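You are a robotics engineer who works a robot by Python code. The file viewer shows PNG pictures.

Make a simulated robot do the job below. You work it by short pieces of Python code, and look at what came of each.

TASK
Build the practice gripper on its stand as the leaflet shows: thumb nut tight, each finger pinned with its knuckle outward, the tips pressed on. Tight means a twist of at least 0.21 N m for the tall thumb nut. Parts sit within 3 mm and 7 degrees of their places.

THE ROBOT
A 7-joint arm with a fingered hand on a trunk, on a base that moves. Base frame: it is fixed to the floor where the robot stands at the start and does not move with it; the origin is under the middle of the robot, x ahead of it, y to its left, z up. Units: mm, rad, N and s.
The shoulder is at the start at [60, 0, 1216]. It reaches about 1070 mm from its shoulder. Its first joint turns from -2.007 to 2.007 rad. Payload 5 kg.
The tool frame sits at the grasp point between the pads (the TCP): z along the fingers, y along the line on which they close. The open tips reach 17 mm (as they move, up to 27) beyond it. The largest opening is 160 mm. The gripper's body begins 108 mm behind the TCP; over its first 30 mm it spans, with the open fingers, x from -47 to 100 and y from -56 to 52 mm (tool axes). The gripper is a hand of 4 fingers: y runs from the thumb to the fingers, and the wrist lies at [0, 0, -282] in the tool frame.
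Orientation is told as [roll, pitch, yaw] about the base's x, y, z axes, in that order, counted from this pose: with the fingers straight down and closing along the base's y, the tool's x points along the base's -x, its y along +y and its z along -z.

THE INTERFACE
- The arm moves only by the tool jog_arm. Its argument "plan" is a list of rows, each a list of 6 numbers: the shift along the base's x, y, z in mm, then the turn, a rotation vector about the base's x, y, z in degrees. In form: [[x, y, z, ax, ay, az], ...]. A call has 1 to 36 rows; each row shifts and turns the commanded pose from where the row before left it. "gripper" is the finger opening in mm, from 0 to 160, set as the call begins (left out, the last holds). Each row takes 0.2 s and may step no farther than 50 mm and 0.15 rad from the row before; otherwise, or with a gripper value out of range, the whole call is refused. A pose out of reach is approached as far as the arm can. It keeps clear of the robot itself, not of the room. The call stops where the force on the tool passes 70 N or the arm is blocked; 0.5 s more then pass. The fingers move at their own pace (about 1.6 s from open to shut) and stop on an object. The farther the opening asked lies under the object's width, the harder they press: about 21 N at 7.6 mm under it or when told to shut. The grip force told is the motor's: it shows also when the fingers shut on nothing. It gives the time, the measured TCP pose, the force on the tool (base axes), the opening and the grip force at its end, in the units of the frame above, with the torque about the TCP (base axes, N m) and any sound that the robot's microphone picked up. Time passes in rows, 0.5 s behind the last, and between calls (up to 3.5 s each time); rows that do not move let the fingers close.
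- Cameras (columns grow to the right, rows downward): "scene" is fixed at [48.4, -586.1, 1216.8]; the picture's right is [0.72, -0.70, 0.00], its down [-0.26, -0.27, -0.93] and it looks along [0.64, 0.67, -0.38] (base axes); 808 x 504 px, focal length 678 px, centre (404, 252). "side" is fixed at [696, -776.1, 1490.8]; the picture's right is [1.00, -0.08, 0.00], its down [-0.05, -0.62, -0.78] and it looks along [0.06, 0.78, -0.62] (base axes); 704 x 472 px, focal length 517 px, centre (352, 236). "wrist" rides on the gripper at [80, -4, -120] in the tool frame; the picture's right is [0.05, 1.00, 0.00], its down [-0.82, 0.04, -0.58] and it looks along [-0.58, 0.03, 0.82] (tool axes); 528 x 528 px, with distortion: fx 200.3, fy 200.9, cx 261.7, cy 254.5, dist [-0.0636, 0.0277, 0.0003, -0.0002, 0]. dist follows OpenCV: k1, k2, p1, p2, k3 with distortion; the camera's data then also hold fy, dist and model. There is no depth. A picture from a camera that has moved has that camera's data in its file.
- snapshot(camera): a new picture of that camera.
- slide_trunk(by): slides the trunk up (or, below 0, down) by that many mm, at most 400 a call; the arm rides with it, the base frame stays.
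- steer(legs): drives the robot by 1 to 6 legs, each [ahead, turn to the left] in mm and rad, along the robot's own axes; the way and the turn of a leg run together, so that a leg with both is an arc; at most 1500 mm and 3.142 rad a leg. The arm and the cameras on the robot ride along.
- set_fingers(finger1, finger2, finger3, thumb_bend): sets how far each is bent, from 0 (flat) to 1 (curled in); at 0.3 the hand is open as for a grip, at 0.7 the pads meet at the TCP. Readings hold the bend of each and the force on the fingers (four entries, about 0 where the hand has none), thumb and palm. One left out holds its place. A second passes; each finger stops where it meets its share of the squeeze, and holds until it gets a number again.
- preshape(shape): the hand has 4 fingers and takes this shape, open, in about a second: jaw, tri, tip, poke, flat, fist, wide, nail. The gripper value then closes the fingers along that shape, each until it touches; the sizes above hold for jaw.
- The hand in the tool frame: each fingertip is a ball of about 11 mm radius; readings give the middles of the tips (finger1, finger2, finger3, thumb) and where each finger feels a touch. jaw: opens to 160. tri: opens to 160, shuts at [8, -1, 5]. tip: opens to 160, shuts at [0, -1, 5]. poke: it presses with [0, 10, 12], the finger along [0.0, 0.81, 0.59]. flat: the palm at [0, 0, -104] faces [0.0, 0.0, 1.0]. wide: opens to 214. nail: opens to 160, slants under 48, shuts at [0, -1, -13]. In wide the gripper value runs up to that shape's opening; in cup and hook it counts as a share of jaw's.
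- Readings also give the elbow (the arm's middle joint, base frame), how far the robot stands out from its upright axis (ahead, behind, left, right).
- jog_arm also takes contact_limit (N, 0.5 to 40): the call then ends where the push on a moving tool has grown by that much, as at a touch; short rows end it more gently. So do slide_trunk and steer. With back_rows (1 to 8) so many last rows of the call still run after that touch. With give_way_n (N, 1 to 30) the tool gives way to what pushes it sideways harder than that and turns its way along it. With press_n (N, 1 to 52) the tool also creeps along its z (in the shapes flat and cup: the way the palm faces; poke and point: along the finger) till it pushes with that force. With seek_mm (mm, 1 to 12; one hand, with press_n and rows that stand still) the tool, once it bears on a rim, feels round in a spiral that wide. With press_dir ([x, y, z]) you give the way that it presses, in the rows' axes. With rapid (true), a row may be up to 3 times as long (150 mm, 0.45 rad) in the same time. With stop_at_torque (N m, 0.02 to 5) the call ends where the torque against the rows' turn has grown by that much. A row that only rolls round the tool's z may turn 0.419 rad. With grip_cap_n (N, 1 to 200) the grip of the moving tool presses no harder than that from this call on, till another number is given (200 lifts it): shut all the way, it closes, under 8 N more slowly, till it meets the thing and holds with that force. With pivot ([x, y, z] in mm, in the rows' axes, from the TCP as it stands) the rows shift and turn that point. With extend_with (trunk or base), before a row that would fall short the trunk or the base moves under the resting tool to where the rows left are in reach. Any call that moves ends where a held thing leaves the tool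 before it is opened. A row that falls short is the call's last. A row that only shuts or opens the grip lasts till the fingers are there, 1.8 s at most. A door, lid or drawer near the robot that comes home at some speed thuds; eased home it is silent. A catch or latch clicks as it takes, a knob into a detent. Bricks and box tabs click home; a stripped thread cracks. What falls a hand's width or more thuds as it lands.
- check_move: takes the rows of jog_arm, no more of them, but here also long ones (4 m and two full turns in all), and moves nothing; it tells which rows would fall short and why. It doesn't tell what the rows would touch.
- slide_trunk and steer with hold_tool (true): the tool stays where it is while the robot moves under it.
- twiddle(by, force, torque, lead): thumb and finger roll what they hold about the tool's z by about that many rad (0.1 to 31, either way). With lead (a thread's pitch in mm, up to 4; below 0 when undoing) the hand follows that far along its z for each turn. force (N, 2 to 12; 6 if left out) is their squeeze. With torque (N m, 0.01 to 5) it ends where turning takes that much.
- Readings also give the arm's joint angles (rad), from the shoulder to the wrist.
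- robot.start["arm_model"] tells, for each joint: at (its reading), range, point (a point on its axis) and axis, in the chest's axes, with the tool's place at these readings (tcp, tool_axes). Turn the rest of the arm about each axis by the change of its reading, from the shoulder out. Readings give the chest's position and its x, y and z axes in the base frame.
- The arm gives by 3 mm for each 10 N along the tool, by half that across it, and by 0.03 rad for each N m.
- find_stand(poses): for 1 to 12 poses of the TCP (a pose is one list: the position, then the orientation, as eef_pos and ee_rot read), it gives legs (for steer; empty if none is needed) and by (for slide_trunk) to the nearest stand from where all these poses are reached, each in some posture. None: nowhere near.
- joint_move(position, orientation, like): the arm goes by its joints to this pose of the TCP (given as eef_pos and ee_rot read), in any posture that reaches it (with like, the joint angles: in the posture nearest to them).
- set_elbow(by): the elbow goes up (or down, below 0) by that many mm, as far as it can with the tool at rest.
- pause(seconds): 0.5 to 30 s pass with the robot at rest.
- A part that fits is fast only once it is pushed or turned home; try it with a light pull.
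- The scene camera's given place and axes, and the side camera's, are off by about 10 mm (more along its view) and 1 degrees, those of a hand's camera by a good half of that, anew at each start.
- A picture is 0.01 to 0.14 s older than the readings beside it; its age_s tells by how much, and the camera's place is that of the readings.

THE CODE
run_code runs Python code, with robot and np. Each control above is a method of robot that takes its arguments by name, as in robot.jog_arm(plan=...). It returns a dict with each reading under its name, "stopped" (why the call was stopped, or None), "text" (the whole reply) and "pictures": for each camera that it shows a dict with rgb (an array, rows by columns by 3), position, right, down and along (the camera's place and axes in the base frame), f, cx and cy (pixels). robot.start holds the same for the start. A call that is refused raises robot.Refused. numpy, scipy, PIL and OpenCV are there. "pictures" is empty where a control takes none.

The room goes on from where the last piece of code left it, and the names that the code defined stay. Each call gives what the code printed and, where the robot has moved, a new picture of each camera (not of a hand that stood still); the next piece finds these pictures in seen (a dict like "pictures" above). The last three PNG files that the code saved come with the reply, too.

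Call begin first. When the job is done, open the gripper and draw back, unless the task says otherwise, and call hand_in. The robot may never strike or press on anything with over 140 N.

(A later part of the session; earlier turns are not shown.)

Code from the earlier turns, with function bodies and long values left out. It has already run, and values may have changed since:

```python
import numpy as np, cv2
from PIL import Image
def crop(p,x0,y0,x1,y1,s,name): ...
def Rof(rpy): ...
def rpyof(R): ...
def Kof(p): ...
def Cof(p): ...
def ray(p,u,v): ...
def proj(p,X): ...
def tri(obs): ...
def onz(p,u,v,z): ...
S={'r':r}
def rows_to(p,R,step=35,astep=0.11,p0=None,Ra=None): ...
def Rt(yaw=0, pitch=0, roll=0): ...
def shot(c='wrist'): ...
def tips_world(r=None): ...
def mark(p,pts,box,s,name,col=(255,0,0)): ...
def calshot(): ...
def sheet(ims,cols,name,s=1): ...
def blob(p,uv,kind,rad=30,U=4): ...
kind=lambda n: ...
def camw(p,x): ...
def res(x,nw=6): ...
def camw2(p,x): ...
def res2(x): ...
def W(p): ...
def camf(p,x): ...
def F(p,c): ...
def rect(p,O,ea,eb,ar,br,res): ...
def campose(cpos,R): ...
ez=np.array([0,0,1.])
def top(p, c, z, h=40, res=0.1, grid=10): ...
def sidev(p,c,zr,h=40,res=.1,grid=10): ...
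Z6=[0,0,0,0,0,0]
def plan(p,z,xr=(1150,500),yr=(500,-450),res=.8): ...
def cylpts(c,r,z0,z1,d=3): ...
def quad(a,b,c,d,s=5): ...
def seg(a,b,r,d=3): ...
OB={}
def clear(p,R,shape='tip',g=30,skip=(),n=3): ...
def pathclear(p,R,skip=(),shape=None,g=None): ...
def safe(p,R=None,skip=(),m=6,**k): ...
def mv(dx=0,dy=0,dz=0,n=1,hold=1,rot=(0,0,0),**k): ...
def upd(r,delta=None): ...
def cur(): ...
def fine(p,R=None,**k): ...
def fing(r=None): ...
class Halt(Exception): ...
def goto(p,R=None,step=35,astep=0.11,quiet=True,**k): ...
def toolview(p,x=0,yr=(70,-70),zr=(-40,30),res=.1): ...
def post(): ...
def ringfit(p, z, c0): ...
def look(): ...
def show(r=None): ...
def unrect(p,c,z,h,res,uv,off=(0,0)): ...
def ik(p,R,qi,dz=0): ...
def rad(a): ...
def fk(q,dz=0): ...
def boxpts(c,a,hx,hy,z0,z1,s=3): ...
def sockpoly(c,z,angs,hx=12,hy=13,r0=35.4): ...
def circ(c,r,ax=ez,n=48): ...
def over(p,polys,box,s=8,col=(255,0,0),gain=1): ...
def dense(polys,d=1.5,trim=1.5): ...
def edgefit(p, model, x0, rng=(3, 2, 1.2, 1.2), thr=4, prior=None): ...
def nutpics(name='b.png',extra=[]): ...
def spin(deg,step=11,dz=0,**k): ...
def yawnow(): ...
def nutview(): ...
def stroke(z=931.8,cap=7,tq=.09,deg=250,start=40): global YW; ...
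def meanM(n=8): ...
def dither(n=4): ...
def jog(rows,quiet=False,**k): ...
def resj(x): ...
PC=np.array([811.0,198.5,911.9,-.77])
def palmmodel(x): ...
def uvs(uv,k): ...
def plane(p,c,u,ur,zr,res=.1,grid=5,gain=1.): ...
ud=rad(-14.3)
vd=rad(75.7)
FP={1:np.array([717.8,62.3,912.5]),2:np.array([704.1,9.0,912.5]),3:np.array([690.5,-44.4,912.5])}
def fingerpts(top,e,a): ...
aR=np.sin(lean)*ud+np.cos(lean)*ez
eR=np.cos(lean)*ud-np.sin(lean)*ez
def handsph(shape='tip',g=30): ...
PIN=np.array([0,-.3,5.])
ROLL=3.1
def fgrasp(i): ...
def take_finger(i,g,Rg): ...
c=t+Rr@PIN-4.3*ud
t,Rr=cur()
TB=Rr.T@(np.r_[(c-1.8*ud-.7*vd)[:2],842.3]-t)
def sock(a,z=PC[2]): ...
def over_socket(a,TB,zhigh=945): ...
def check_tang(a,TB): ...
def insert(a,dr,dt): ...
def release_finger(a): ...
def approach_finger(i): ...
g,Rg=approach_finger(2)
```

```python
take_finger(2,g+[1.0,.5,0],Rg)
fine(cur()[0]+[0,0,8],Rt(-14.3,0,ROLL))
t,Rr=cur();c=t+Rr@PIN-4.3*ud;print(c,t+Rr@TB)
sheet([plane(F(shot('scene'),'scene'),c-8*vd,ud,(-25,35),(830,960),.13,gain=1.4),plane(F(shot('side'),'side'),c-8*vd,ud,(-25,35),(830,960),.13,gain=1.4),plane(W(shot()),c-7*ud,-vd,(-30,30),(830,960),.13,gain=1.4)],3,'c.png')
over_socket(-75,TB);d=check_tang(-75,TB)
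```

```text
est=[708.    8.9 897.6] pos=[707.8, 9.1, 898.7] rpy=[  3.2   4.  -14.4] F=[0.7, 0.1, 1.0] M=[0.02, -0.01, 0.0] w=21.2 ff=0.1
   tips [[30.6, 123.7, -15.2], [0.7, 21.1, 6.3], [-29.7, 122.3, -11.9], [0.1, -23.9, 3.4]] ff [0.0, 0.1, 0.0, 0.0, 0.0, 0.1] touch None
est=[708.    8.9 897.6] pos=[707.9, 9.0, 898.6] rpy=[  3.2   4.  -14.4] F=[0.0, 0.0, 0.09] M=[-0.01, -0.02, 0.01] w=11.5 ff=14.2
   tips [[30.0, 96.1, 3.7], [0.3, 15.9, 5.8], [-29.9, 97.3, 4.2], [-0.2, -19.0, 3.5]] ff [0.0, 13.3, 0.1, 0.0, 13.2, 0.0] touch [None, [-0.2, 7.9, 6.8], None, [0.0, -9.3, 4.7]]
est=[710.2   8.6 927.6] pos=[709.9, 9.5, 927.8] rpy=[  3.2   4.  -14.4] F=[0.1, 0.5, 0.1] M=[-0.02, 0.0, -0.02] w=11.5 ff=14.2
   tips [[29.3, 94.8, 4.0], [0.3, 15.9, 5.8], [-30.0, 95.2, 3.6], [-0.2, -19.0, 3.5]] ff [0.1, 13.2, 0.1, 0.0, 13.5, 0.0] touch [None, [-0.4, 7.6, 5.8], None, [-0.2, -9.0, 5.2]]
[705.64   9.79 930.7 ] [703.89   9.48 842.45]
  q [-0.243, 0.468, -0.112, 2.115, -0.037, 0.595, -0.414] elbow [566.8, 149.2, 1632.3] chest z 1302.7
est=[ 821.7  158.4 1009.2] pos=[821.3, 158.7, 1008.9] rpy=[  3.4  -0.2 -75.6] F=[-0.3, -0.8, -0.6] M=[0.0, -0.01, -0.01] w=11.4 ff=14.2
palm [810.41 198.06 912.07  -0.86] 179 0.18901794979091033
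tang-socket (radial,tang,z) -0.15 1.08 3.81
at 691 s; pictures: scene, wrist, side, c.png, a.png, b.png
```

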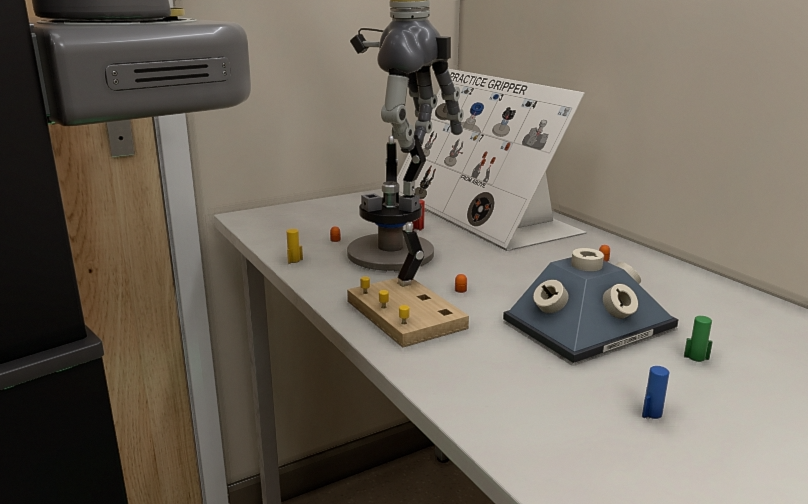

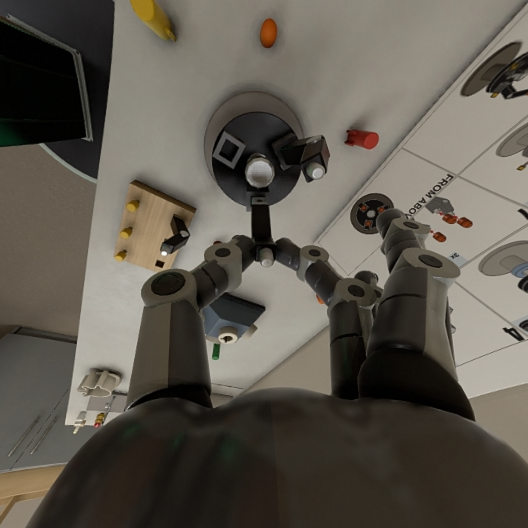

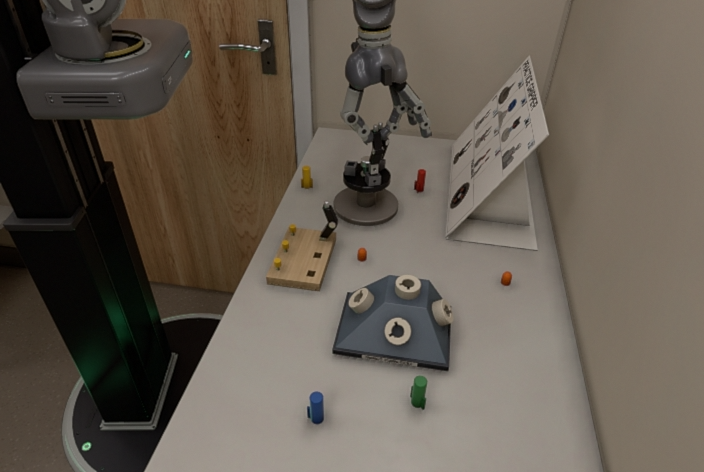

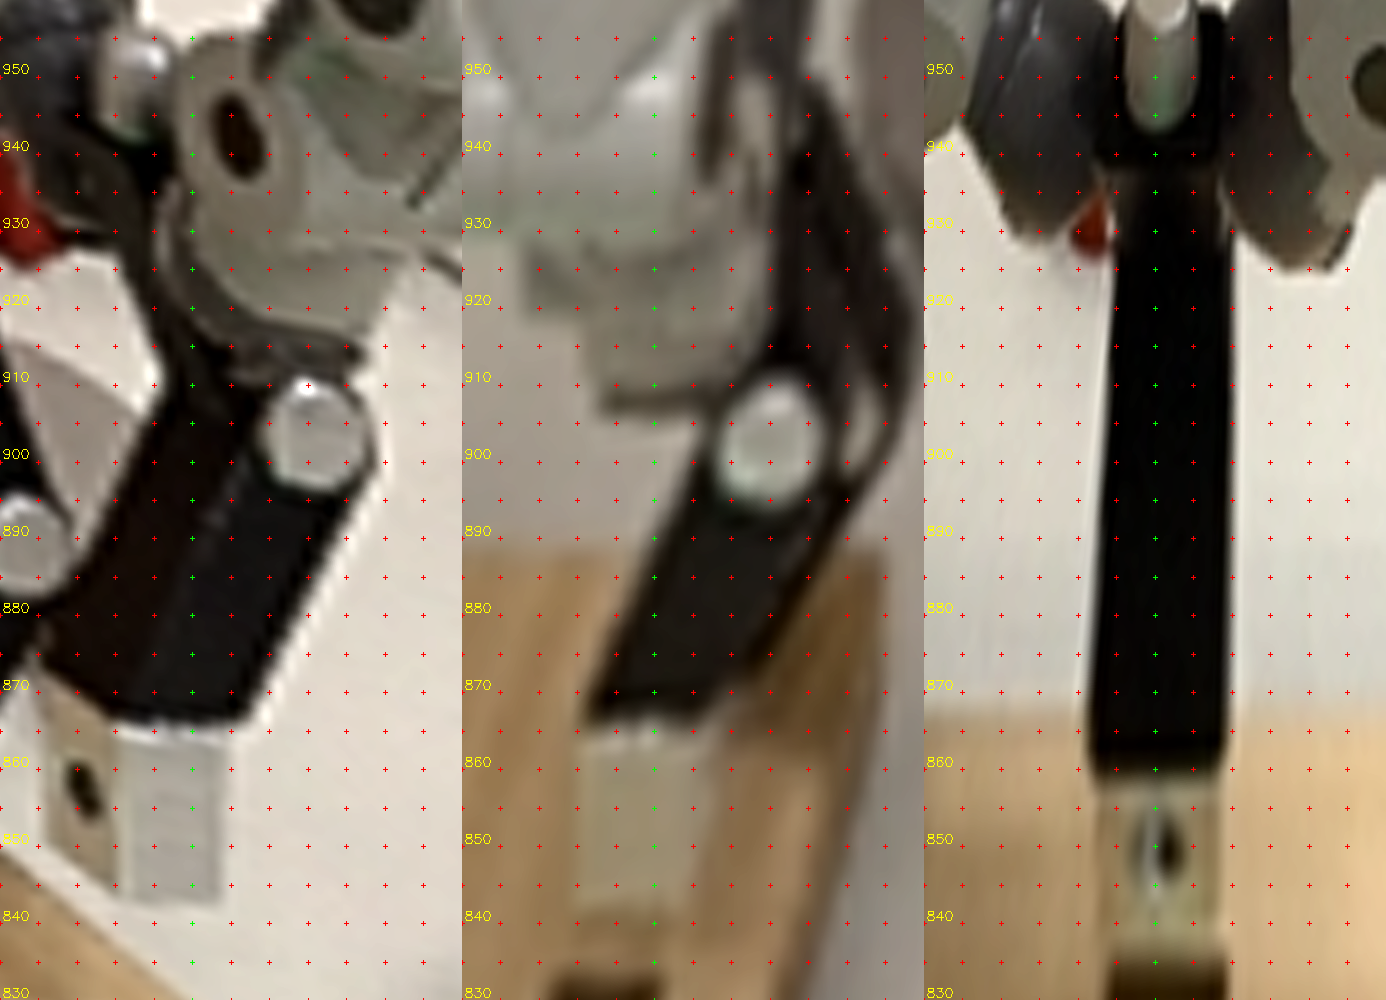

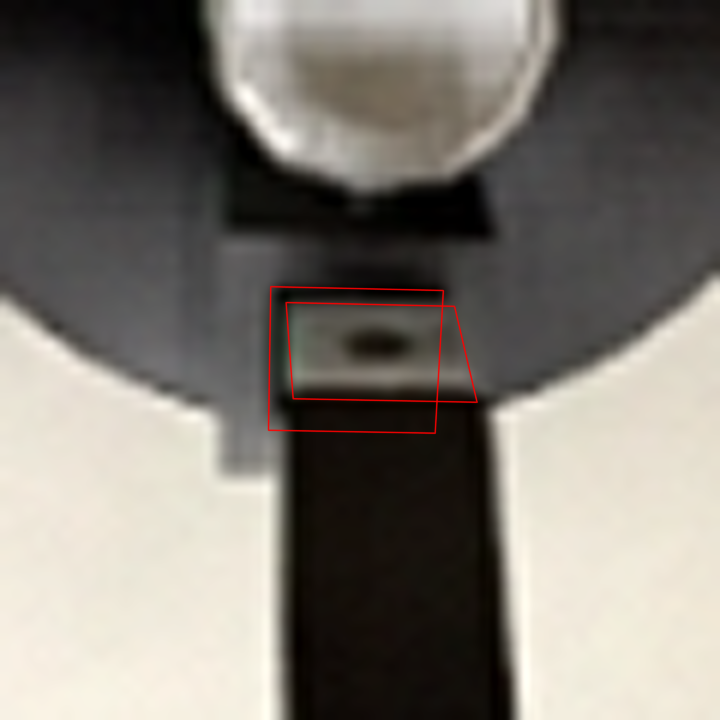

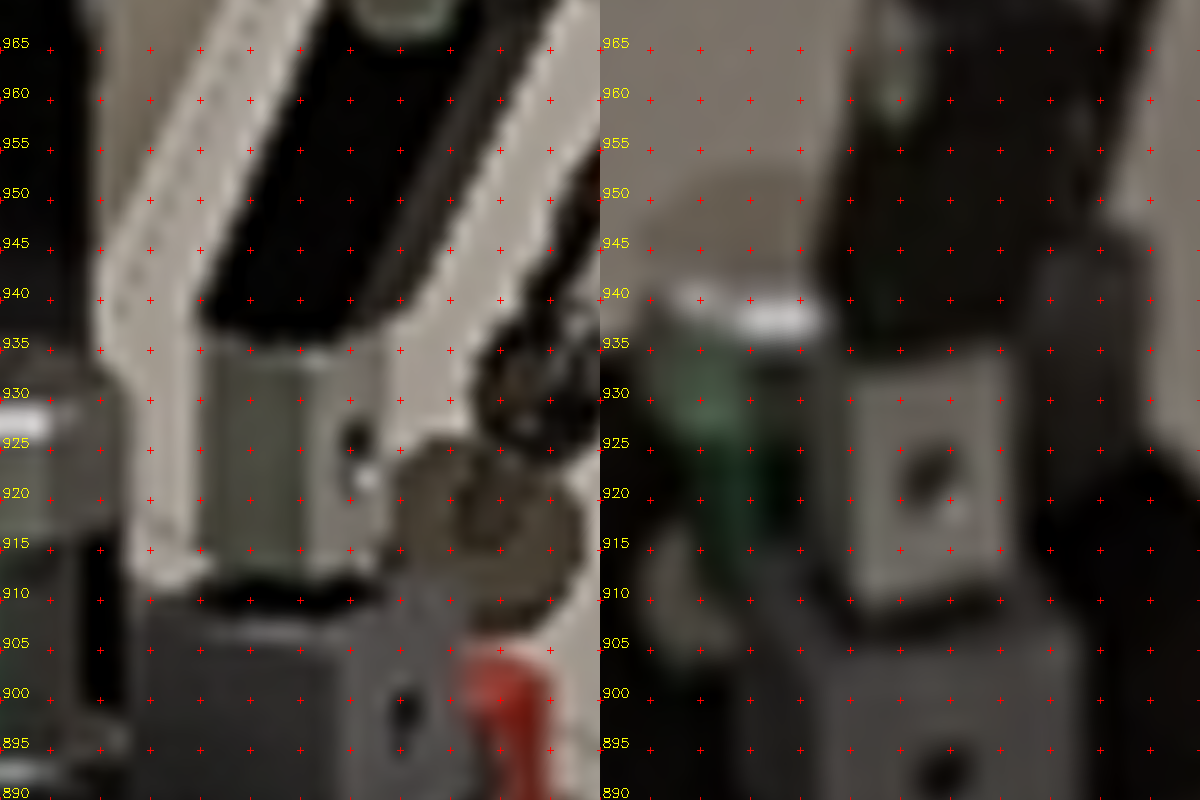

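```python
insert(-75,.4,-1.1)
```

```text
STOP: stopped in row 30: the force on the tool changed by as much as was asked; t | est=[820.9 158.1 983.2] pos=[821.1, 159.1, 983.2] rpy=[  3.5  -0.2 -75.6] F=[0.4, 0.3, 1.2] M=[0.0, -0.04, -0.01] w=11.3 ff=14.0
   tips [[29.3, 94.8, 4.0], [0.3, 15.9, 5.8], [-29.6, 94.1, 3.6], [-0.1, -17.6, 3.9]] ff [0.0, 14.2, 0.1, 0.0, 14.1, 0.0] touch [None, [-0.3, 9.0, 6.8], None, [-0.2, -8.1, 4.5]]
tang bottom [819.61 163.45 889.91]
at 698 s; pictures: scene, wrist, side, b.png
```

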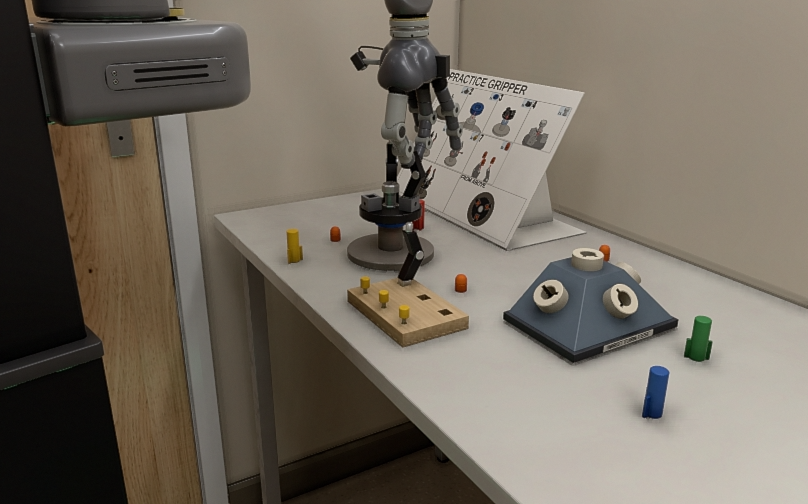

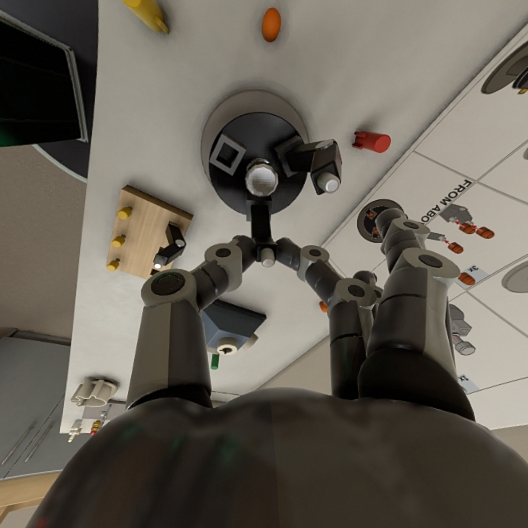

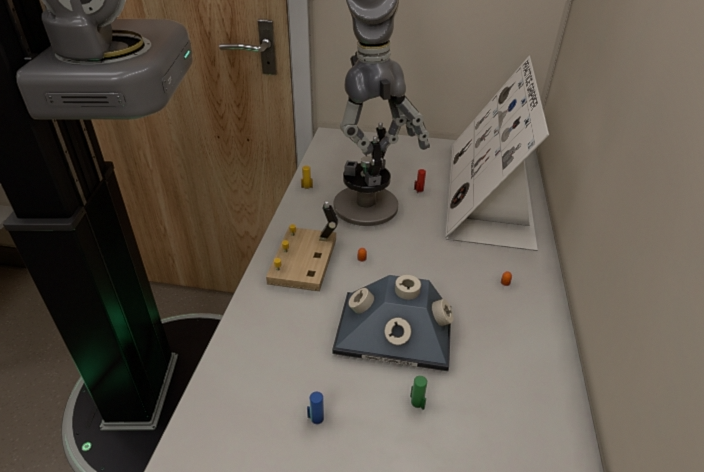

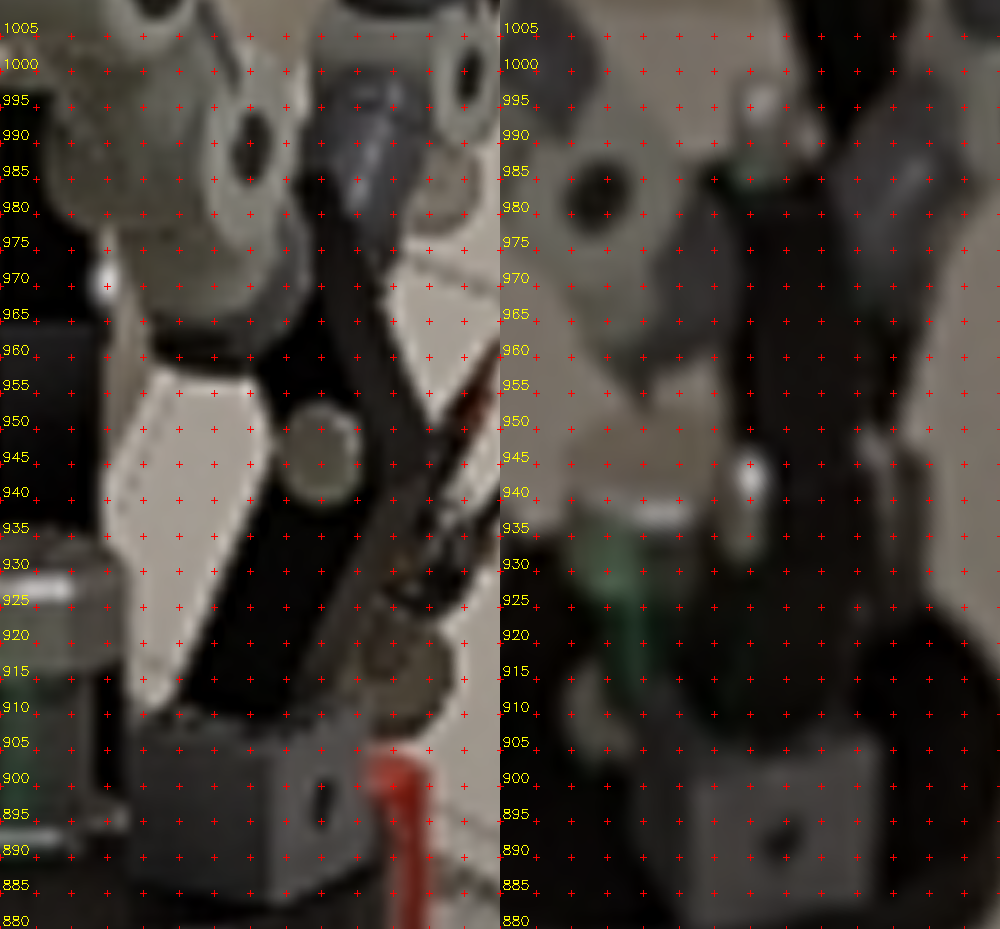

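```python
release_finger(-75)
g,Rg=approach_finger(1)
```

```text
STOP: stopped in row 6: the force on the tool changed by as much as was asked; th | est=[821.  158.3 983.1] pos=[821.1, 158.8, 983.1] rpy=[  3.5  -0.2 -75.6] F=[-0.1, -0.2, 1.9] M=[-0.03, -0.04, 0.01] w=11.4 ff=13.7
est=[821.3 158.3 983.3] pos=[822.4, 158.0, 984.1] rpy=[  3.4  -0.1 -75.7] F=[-0.09, 0.0, 0.59] M=[0.0, 0.01, 0.02] w=26.8 ff=0.0
est=[ 821.3  158.4 1032.7] pos=[821.2, 158.7, 1030.8] rpy=[  3.4  -0.1 -75.5] F=[-0.3, 1.1, 1.2] M=[0.01, 0.01, 0.01] w=26.8 ff=0.0
[(2.9, 'palmS', (-30, 95, 4)), (16.9, 'F-75', (-30, 124, -14)), (27.0, 'stand', (-30, 124, -14))]
  q [0.237, 0.651, 0.112, 2.269, -0.143, 0.351, -1.559] elbow [614.5, 44.6, 1589.7] chest z 1302.4
est=[723.2  60.7 933.4] pos=[722.2, 60.3, 934.0] rpy=[  2.8   4.6 -13.9] F=[0.0, 0.4, -0.4] M=[0.02, -0.01, 0.0] w=19.4 ff=0.0
at 711 s; pictures: scene, wrist, side, a.png
```

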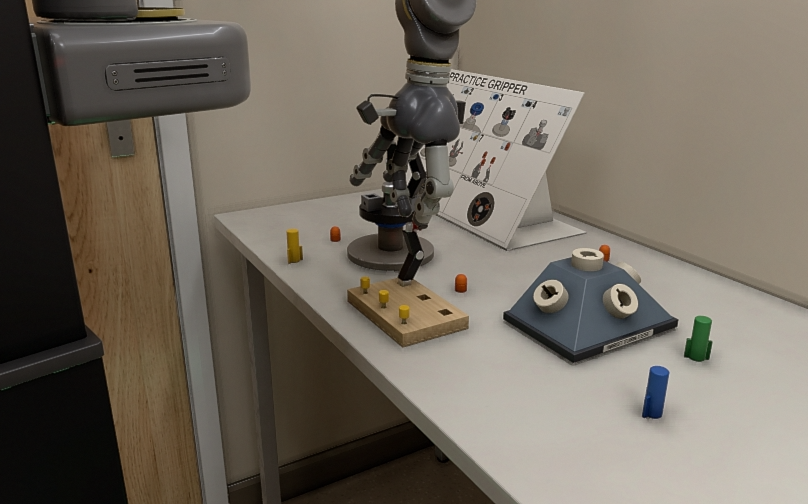

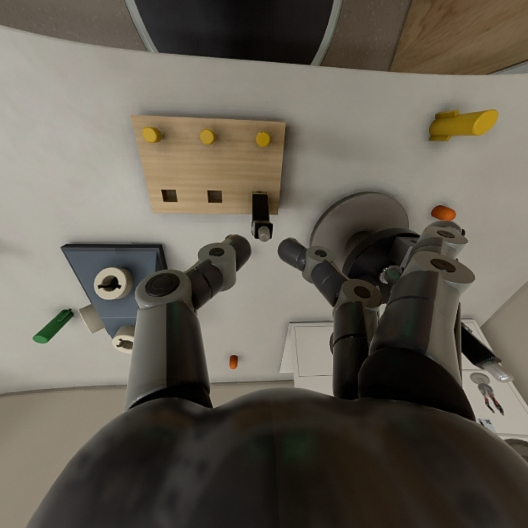

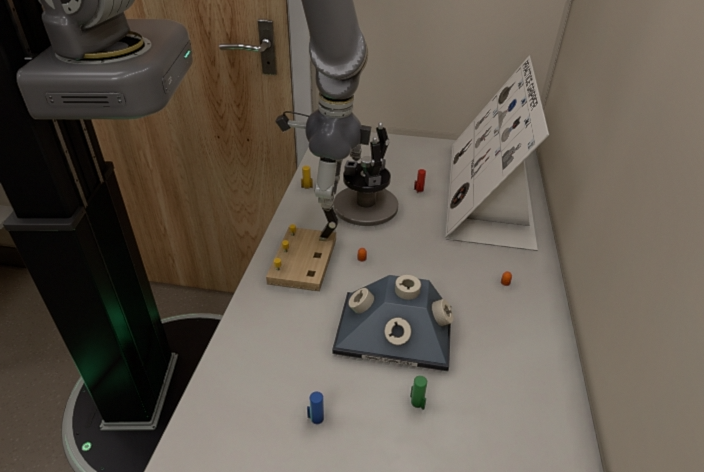

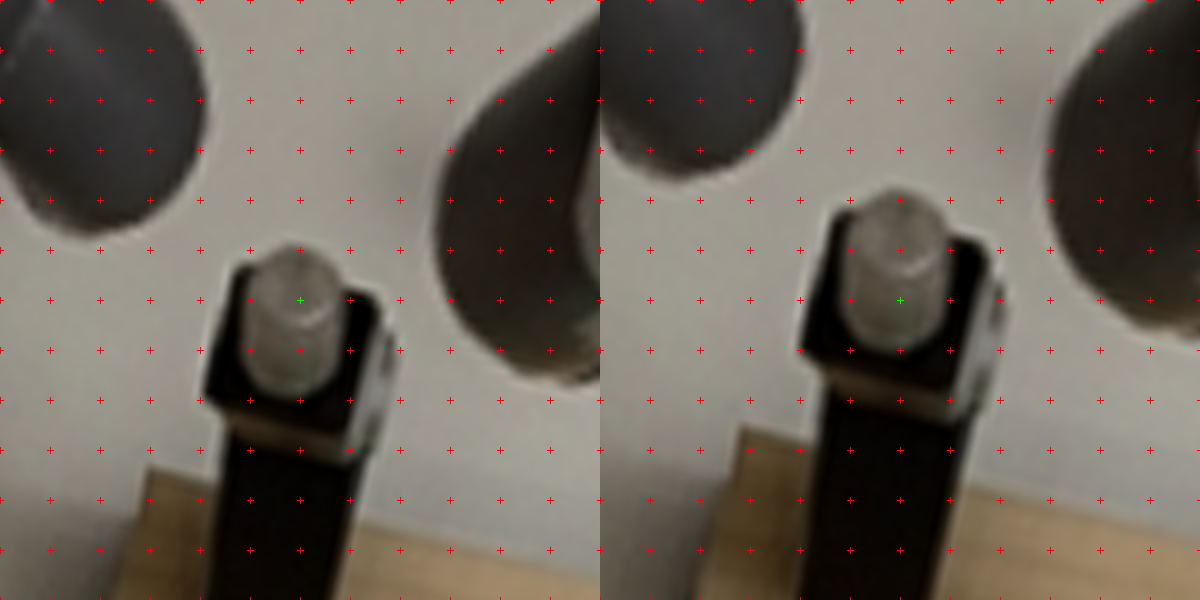

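```python
g1=g+[1.1,.3,0]+3*aR-1.35*eR
take_finger(1,g1,Rg)
fine(cur()[0]+[0,0,8],Rt(-14.3,0,ROLL))
TB=TB+Rt(0,0,ROLL).T@np.array([1.35,0,-3.]);print(TB)
t,Rr=cur();c=t+Rr@PIN-2.95*ud;print(c,t+Rr@TB)
sheet([plane(F(shot('scene'),'scene'),c-8*vd,ud,(-25,35),(830,960),.13,gain=1.4),plane(F(shot('side'),'side'),c-8*vd,ud,(-25,35),(830,960),.13,gain=1.4),plane(W(shot()),c-7*ud,-vd,(-30,30),(830,960),.13,gain=1.4)],3,'c.png')
t=cur()[0];safe([t[0]-10,t[1],1045],None,step=10,m=3)
safe([715,110,1045],Rt(-105,0,ROLL),step=15,astep=.08)
safe([715,200,1045],Rt(-195.8,0,ROLL),step=15,astep=.08);post()
Rn=Rt(-195.77,0,ROLL)
safe(sock(165,945)-Rn@TB,Rn,step=10)
goto(sock(165,920)-Rn@TB,Rn,step=6);dither();fine(sock(165,916)-Rn@TB,Rn);show();post()
d=check_tang(165,TB)
```

```text
est=[719.2  58.8 898.7] pos=[719.2, 58.8, 898.7] rpy=[  2.6   4.5 -14.5] F=[1.2, -0.5, -0.1] M=[0.0, -0.02, -0.01] w=19.4 ff=0.1
   tips [[30.2, 122.4, -11.8], [-0.1, 20.9, 6.8], [-29.8, 125.2, -15.2], [0.3, -23.9, 5.1]] ff [0.0, 0.0, 0.0, 0.0, 0.1, 0.1] touch None
est=[719.2  58.8 898.7] pos=[719.1, 58.9, 898.8] rpy=[  2.6   4.5 -14.5] F=[-0.05, 0.01, 0.31] M=[-0.01, -0.01, 0.01] w=12.3 ff=13.7
   tips [[30.9, 97.6, 2.4], [-0.7, 15.7, 5.6], [-30.0, 99.2, 2.8], [-0.7, -17.6, 4.3]] ff [0.0, 12.4, 0.0, 0.1, 12.2, 0.0] touch [None, [-0.3, 9.3, 6.0], None, [-0.3, -8.2, 4.1]]
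est=[723.2  61.1 929.2] pos=[723.2, 61.1, 929.2] rpy=[  2.6   4.5 -14.5] F=[-0.4, 0.1, -0.5] M=[0.0, 0.0, -0.03] w=12.3 ff=14.1
   tips [[30.9, 97.6, 2.4], [-0.7, 15.7, 5.6], [-30.0, 99.2, 2.8], [-0.7, -17.6, 4.3]] ff [0.0, 12.3, 0.0, 0.0, 12.4, 0.1] touch [None, [0.0, 9.6, 4.9], None, [-0.7, -8.7, 4.0]]
[ 4.39 -5.79 96.1 ]
[720.52  61.4  932.24] [718.66  62.15 841.01]
  q [-0.909, 0.4, -0.639, 2.335, 0.208, 0.63, 1.618] elbow [491.5, 232.0, 1646.0] chest z 1302.9
est=[ 772.1  208.9 1012. ] pos=[772.2, 209.0, 1011.3] rpy=[  3.3  -0.3 164.6] F=[-0.9, 0.4, 0.2] M=[0.03, -0.03, -0.01] w=12.3 ff=13.5
  q [-0.808, 0.571, -0.567, 2.166, 0.307, 0.656, 1.513] elbow [547.3, 258.7, 1609.1] chest z 1302.3
palm [810.48 198.54 910.69  -1.14] 183 0.19820023659858516
tang-socket (radial,tang,z) 0.05 0.45 5.01
at 737 s; pictures: scene, wrist, side, c.png, a.png, b.png
```

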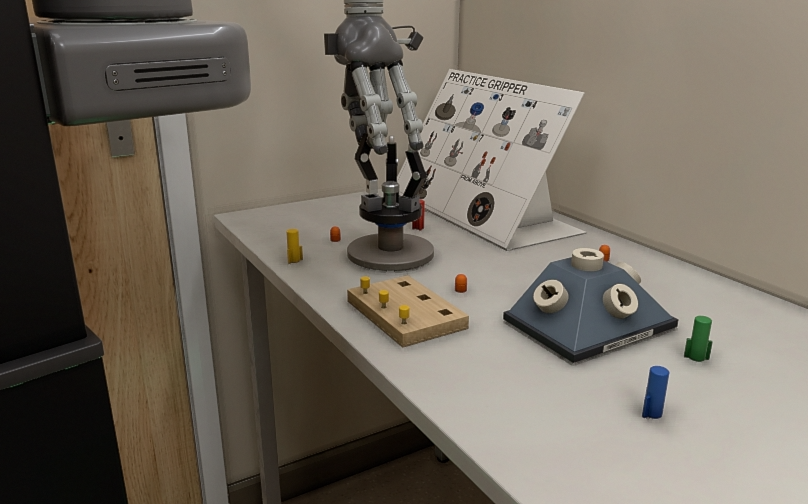

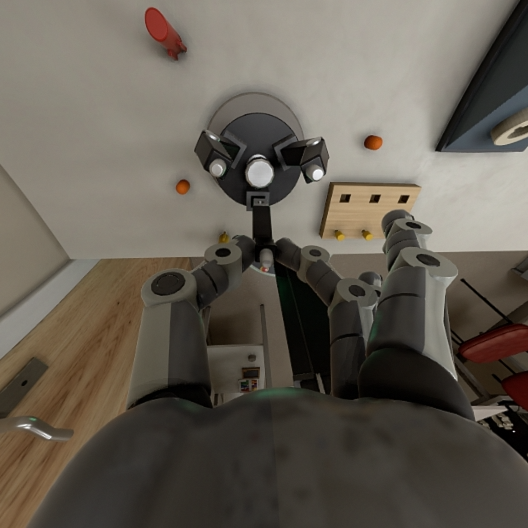

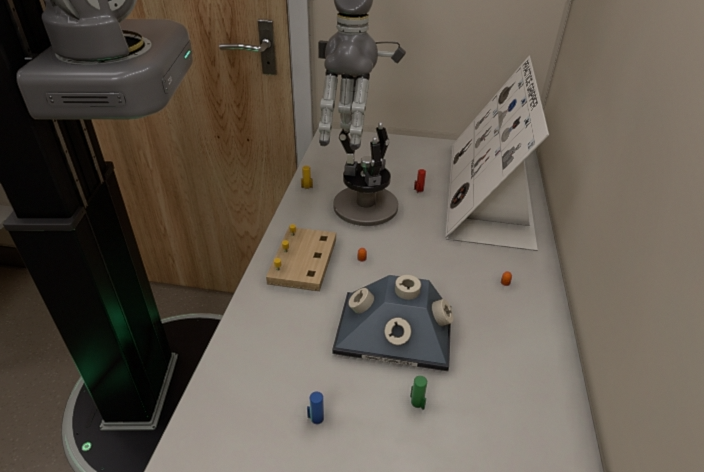

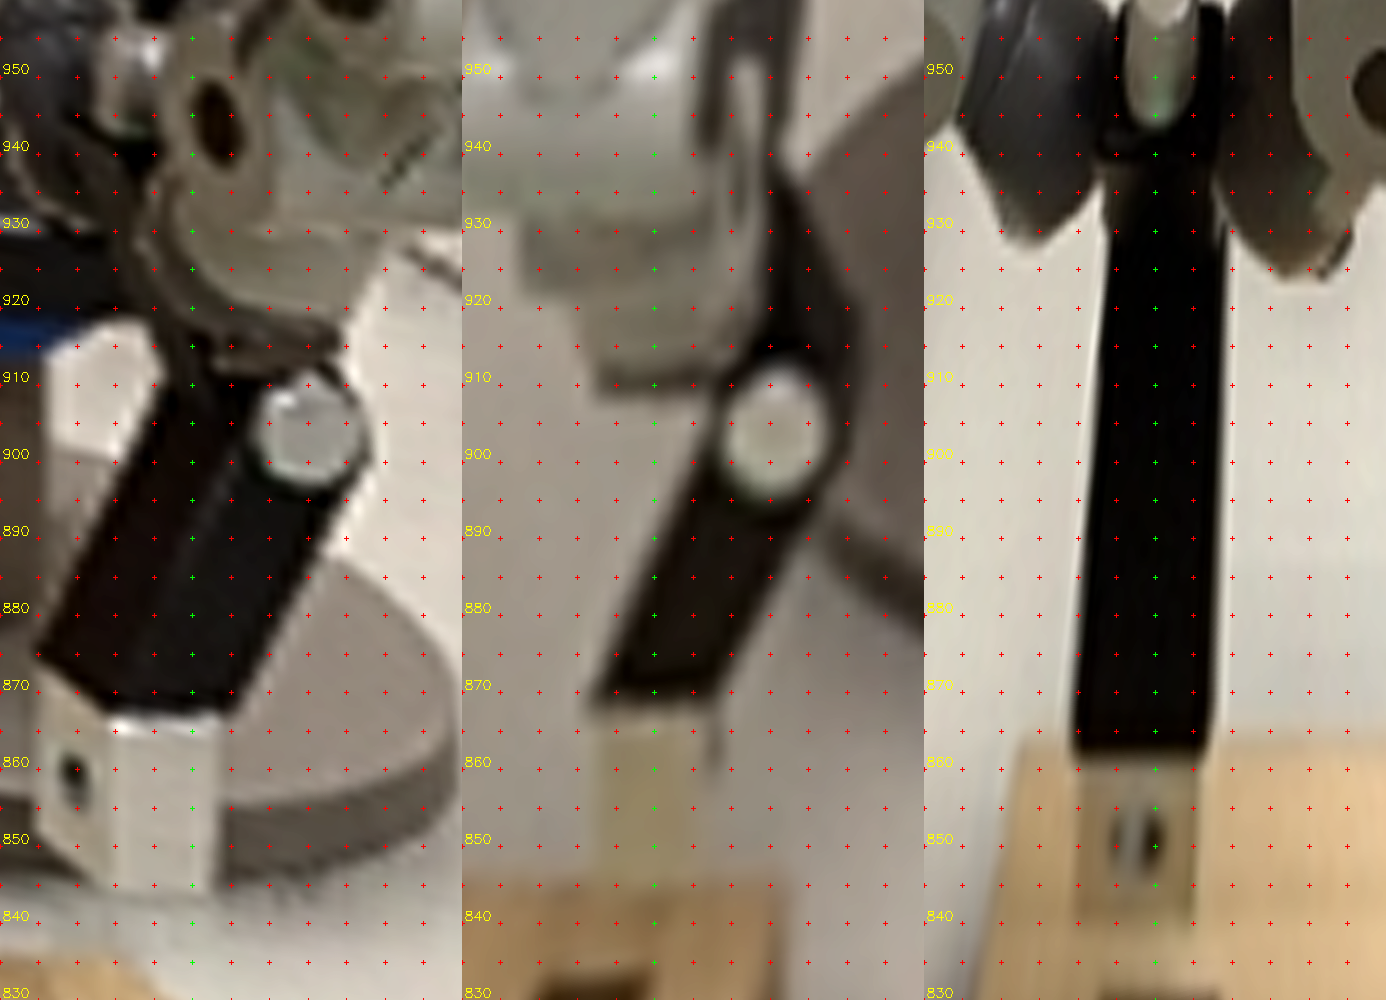

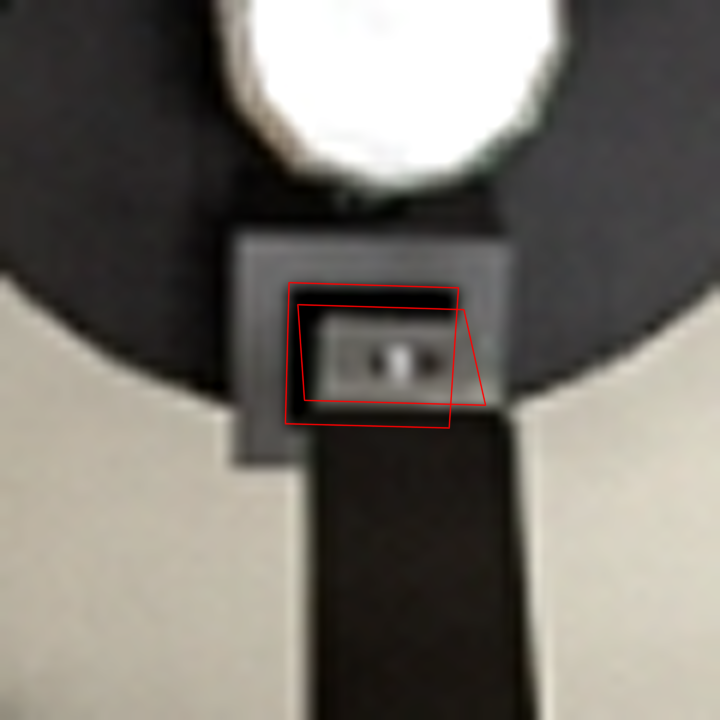

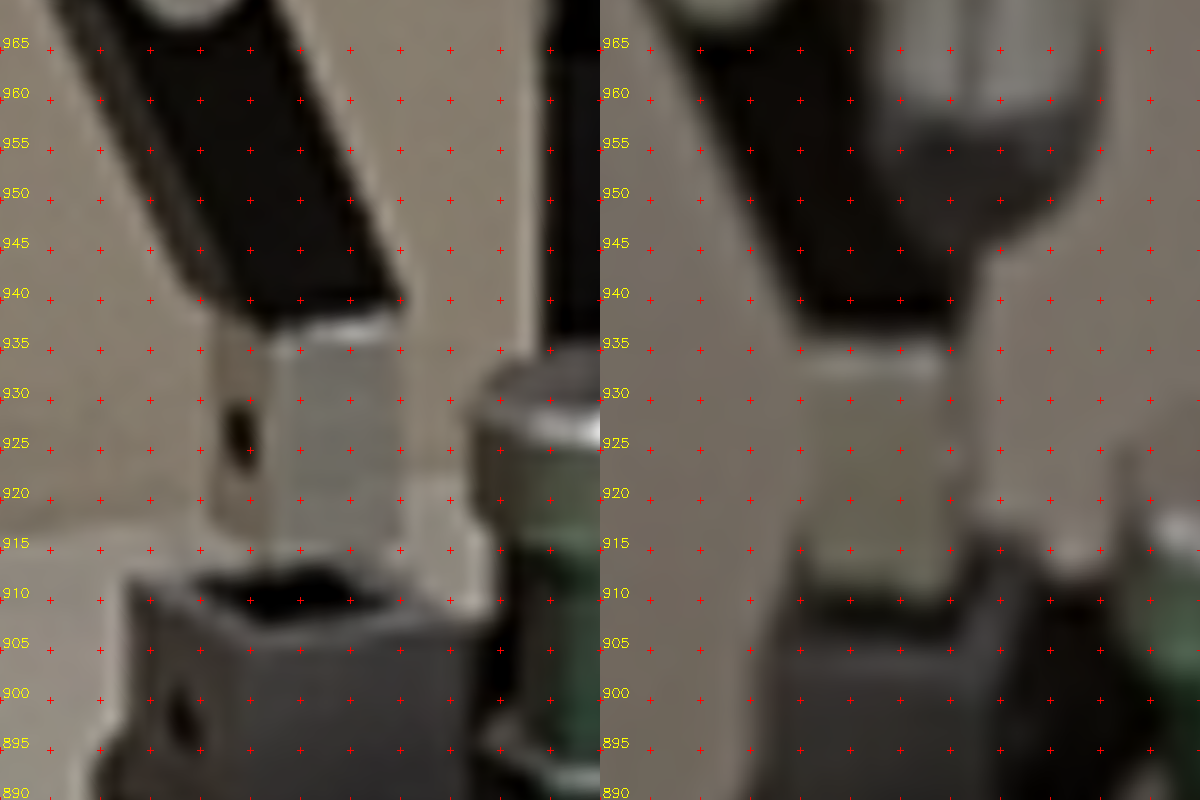

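```python
TB=TB+np.array([-.45,2.3,-2.0])
ax=rad(164.2);mv(*(-.4*rad(164.2)-.3*rad(254.2)),-1.5,rot=-1.5*ax,n=2)
d=check_tang(165,TB)
```

```text
Traceback (most recent call last):
  File "code65", line 3, in <module>
    ax=rad(164.2);mv(*(-.4*rad(164.2)-.3*rad(254.2)),-1.5,rot=-1.5*ax,n=2)
                  ~~^^^^^^^^^^^^^^^^^^^^^^^^^^^^^^^^^^^^^^^^^^^^^^^^^^^^^^
TypeError: mv() got multiple values for argument 'n'
at 737 s; pictures: none, as the robot has not moved
```

```python
mv(*(-.4*rad(164.2)-.3*rad(254.2)-1.5*ez),rot=-1.5*ax,n=2)
d=check_tang(165,TB)
```

```text
est=[ 772.3  209.2 1010.9] pos=[771.4, 209.6, 1011.8] rpy=[  1.7  -0.3 164.8] F=[-0.6, 0.2, -1.3] M=[-0.01, 0.02, 0.02] w=12.3 ff=13.6
palm [810.83 198.29 911.08  -0.76] 182 0.18980390796876495
tang-socket (radial,tang,z) 0.86 -0.75 5.6
at 738 s; pictures: scene, wrist, side, a.png, b.png
```

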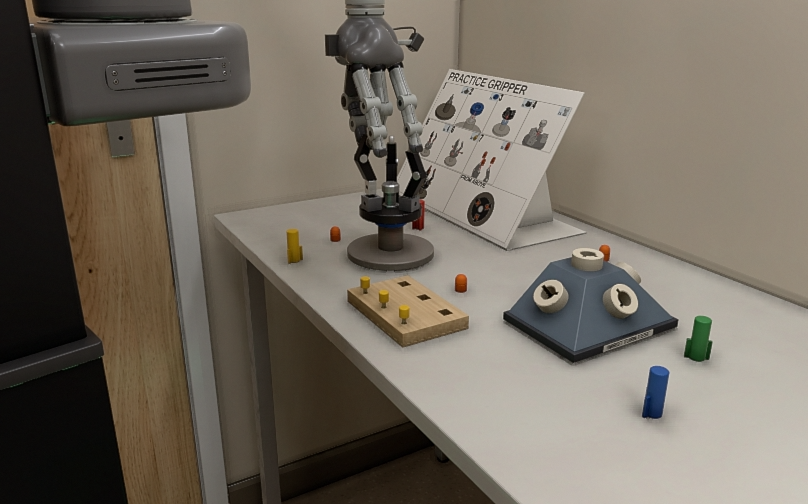

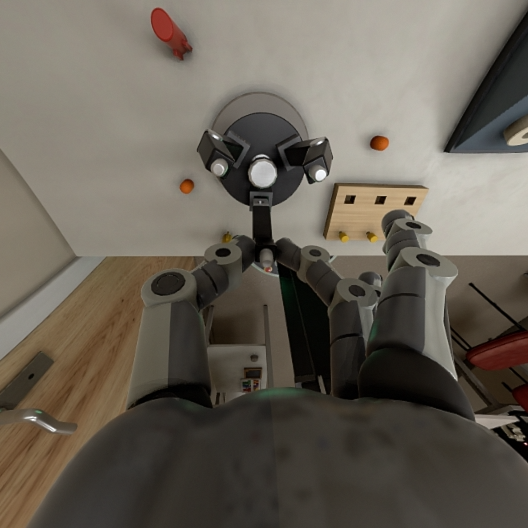

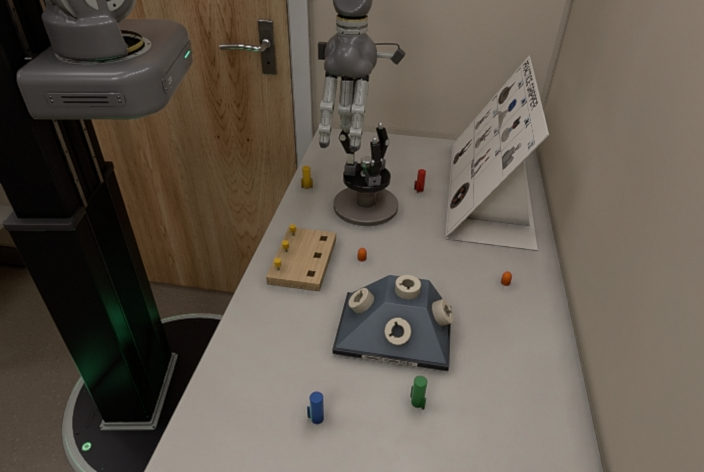

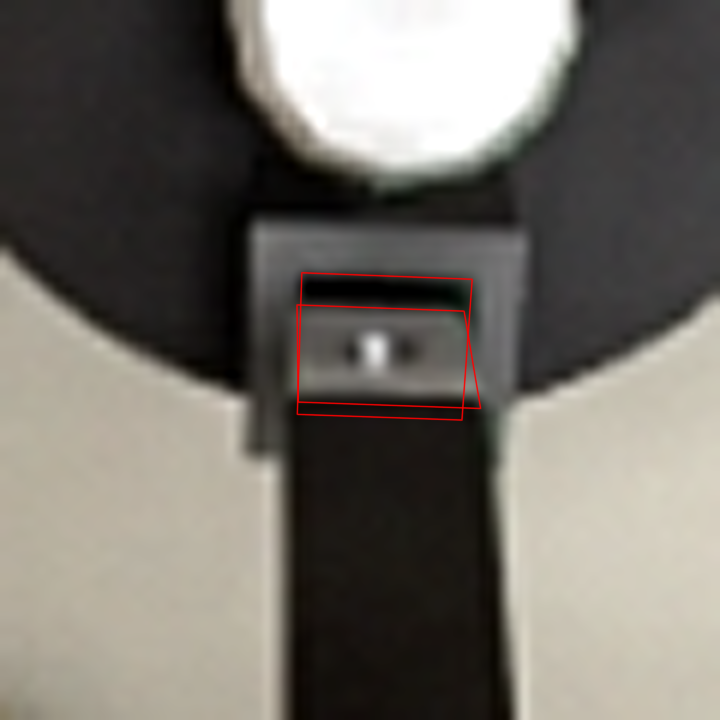

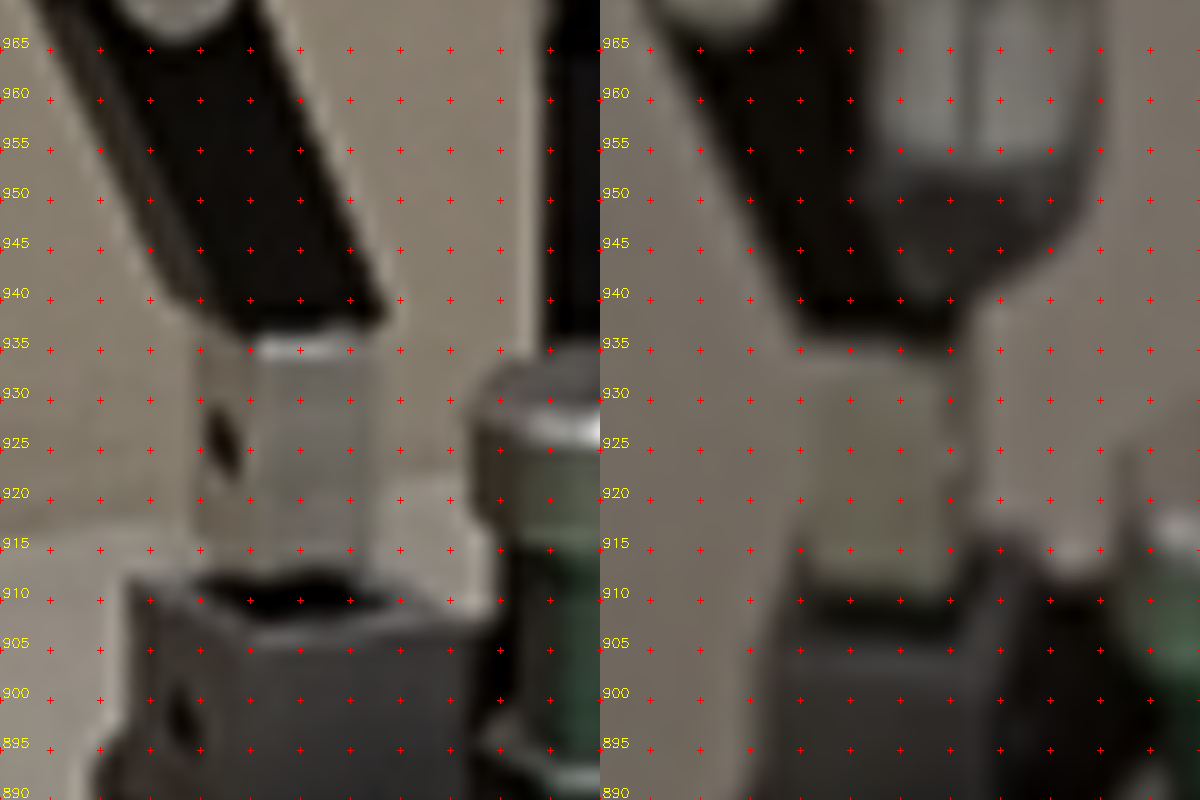

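```python
insert(165,-.8,1.2)
```

```text
STOP: stopped in row 30: the force on the tool changed by as much as was asked; t | est=[772.4 208.2 982.6] pos=[771.8, 209.2, 982.6] rpy=[  1.7  -0.4 164.7] F=[0.4, 0.1, 2.1] M=[-0.02, -0.02, -0.01] w=12.5 ff=14.3
   tips [[30.1, 95.8, 4.6], [-0.7, 15.7, 5.6], [-30.0, 95.4, 4.9], [-0.7, -17.6, 4.3]] ff [0.1, 14.1, 0.1, 0.1, 14.2, 0.0] touch [None, [1.0, 7.7, 5.8], None, [0.1, -9.0, 3.9]]
tang bottom [775.72 208.06 888.42]
at 745 s; pictures: scene, wrist, side, b.png
```

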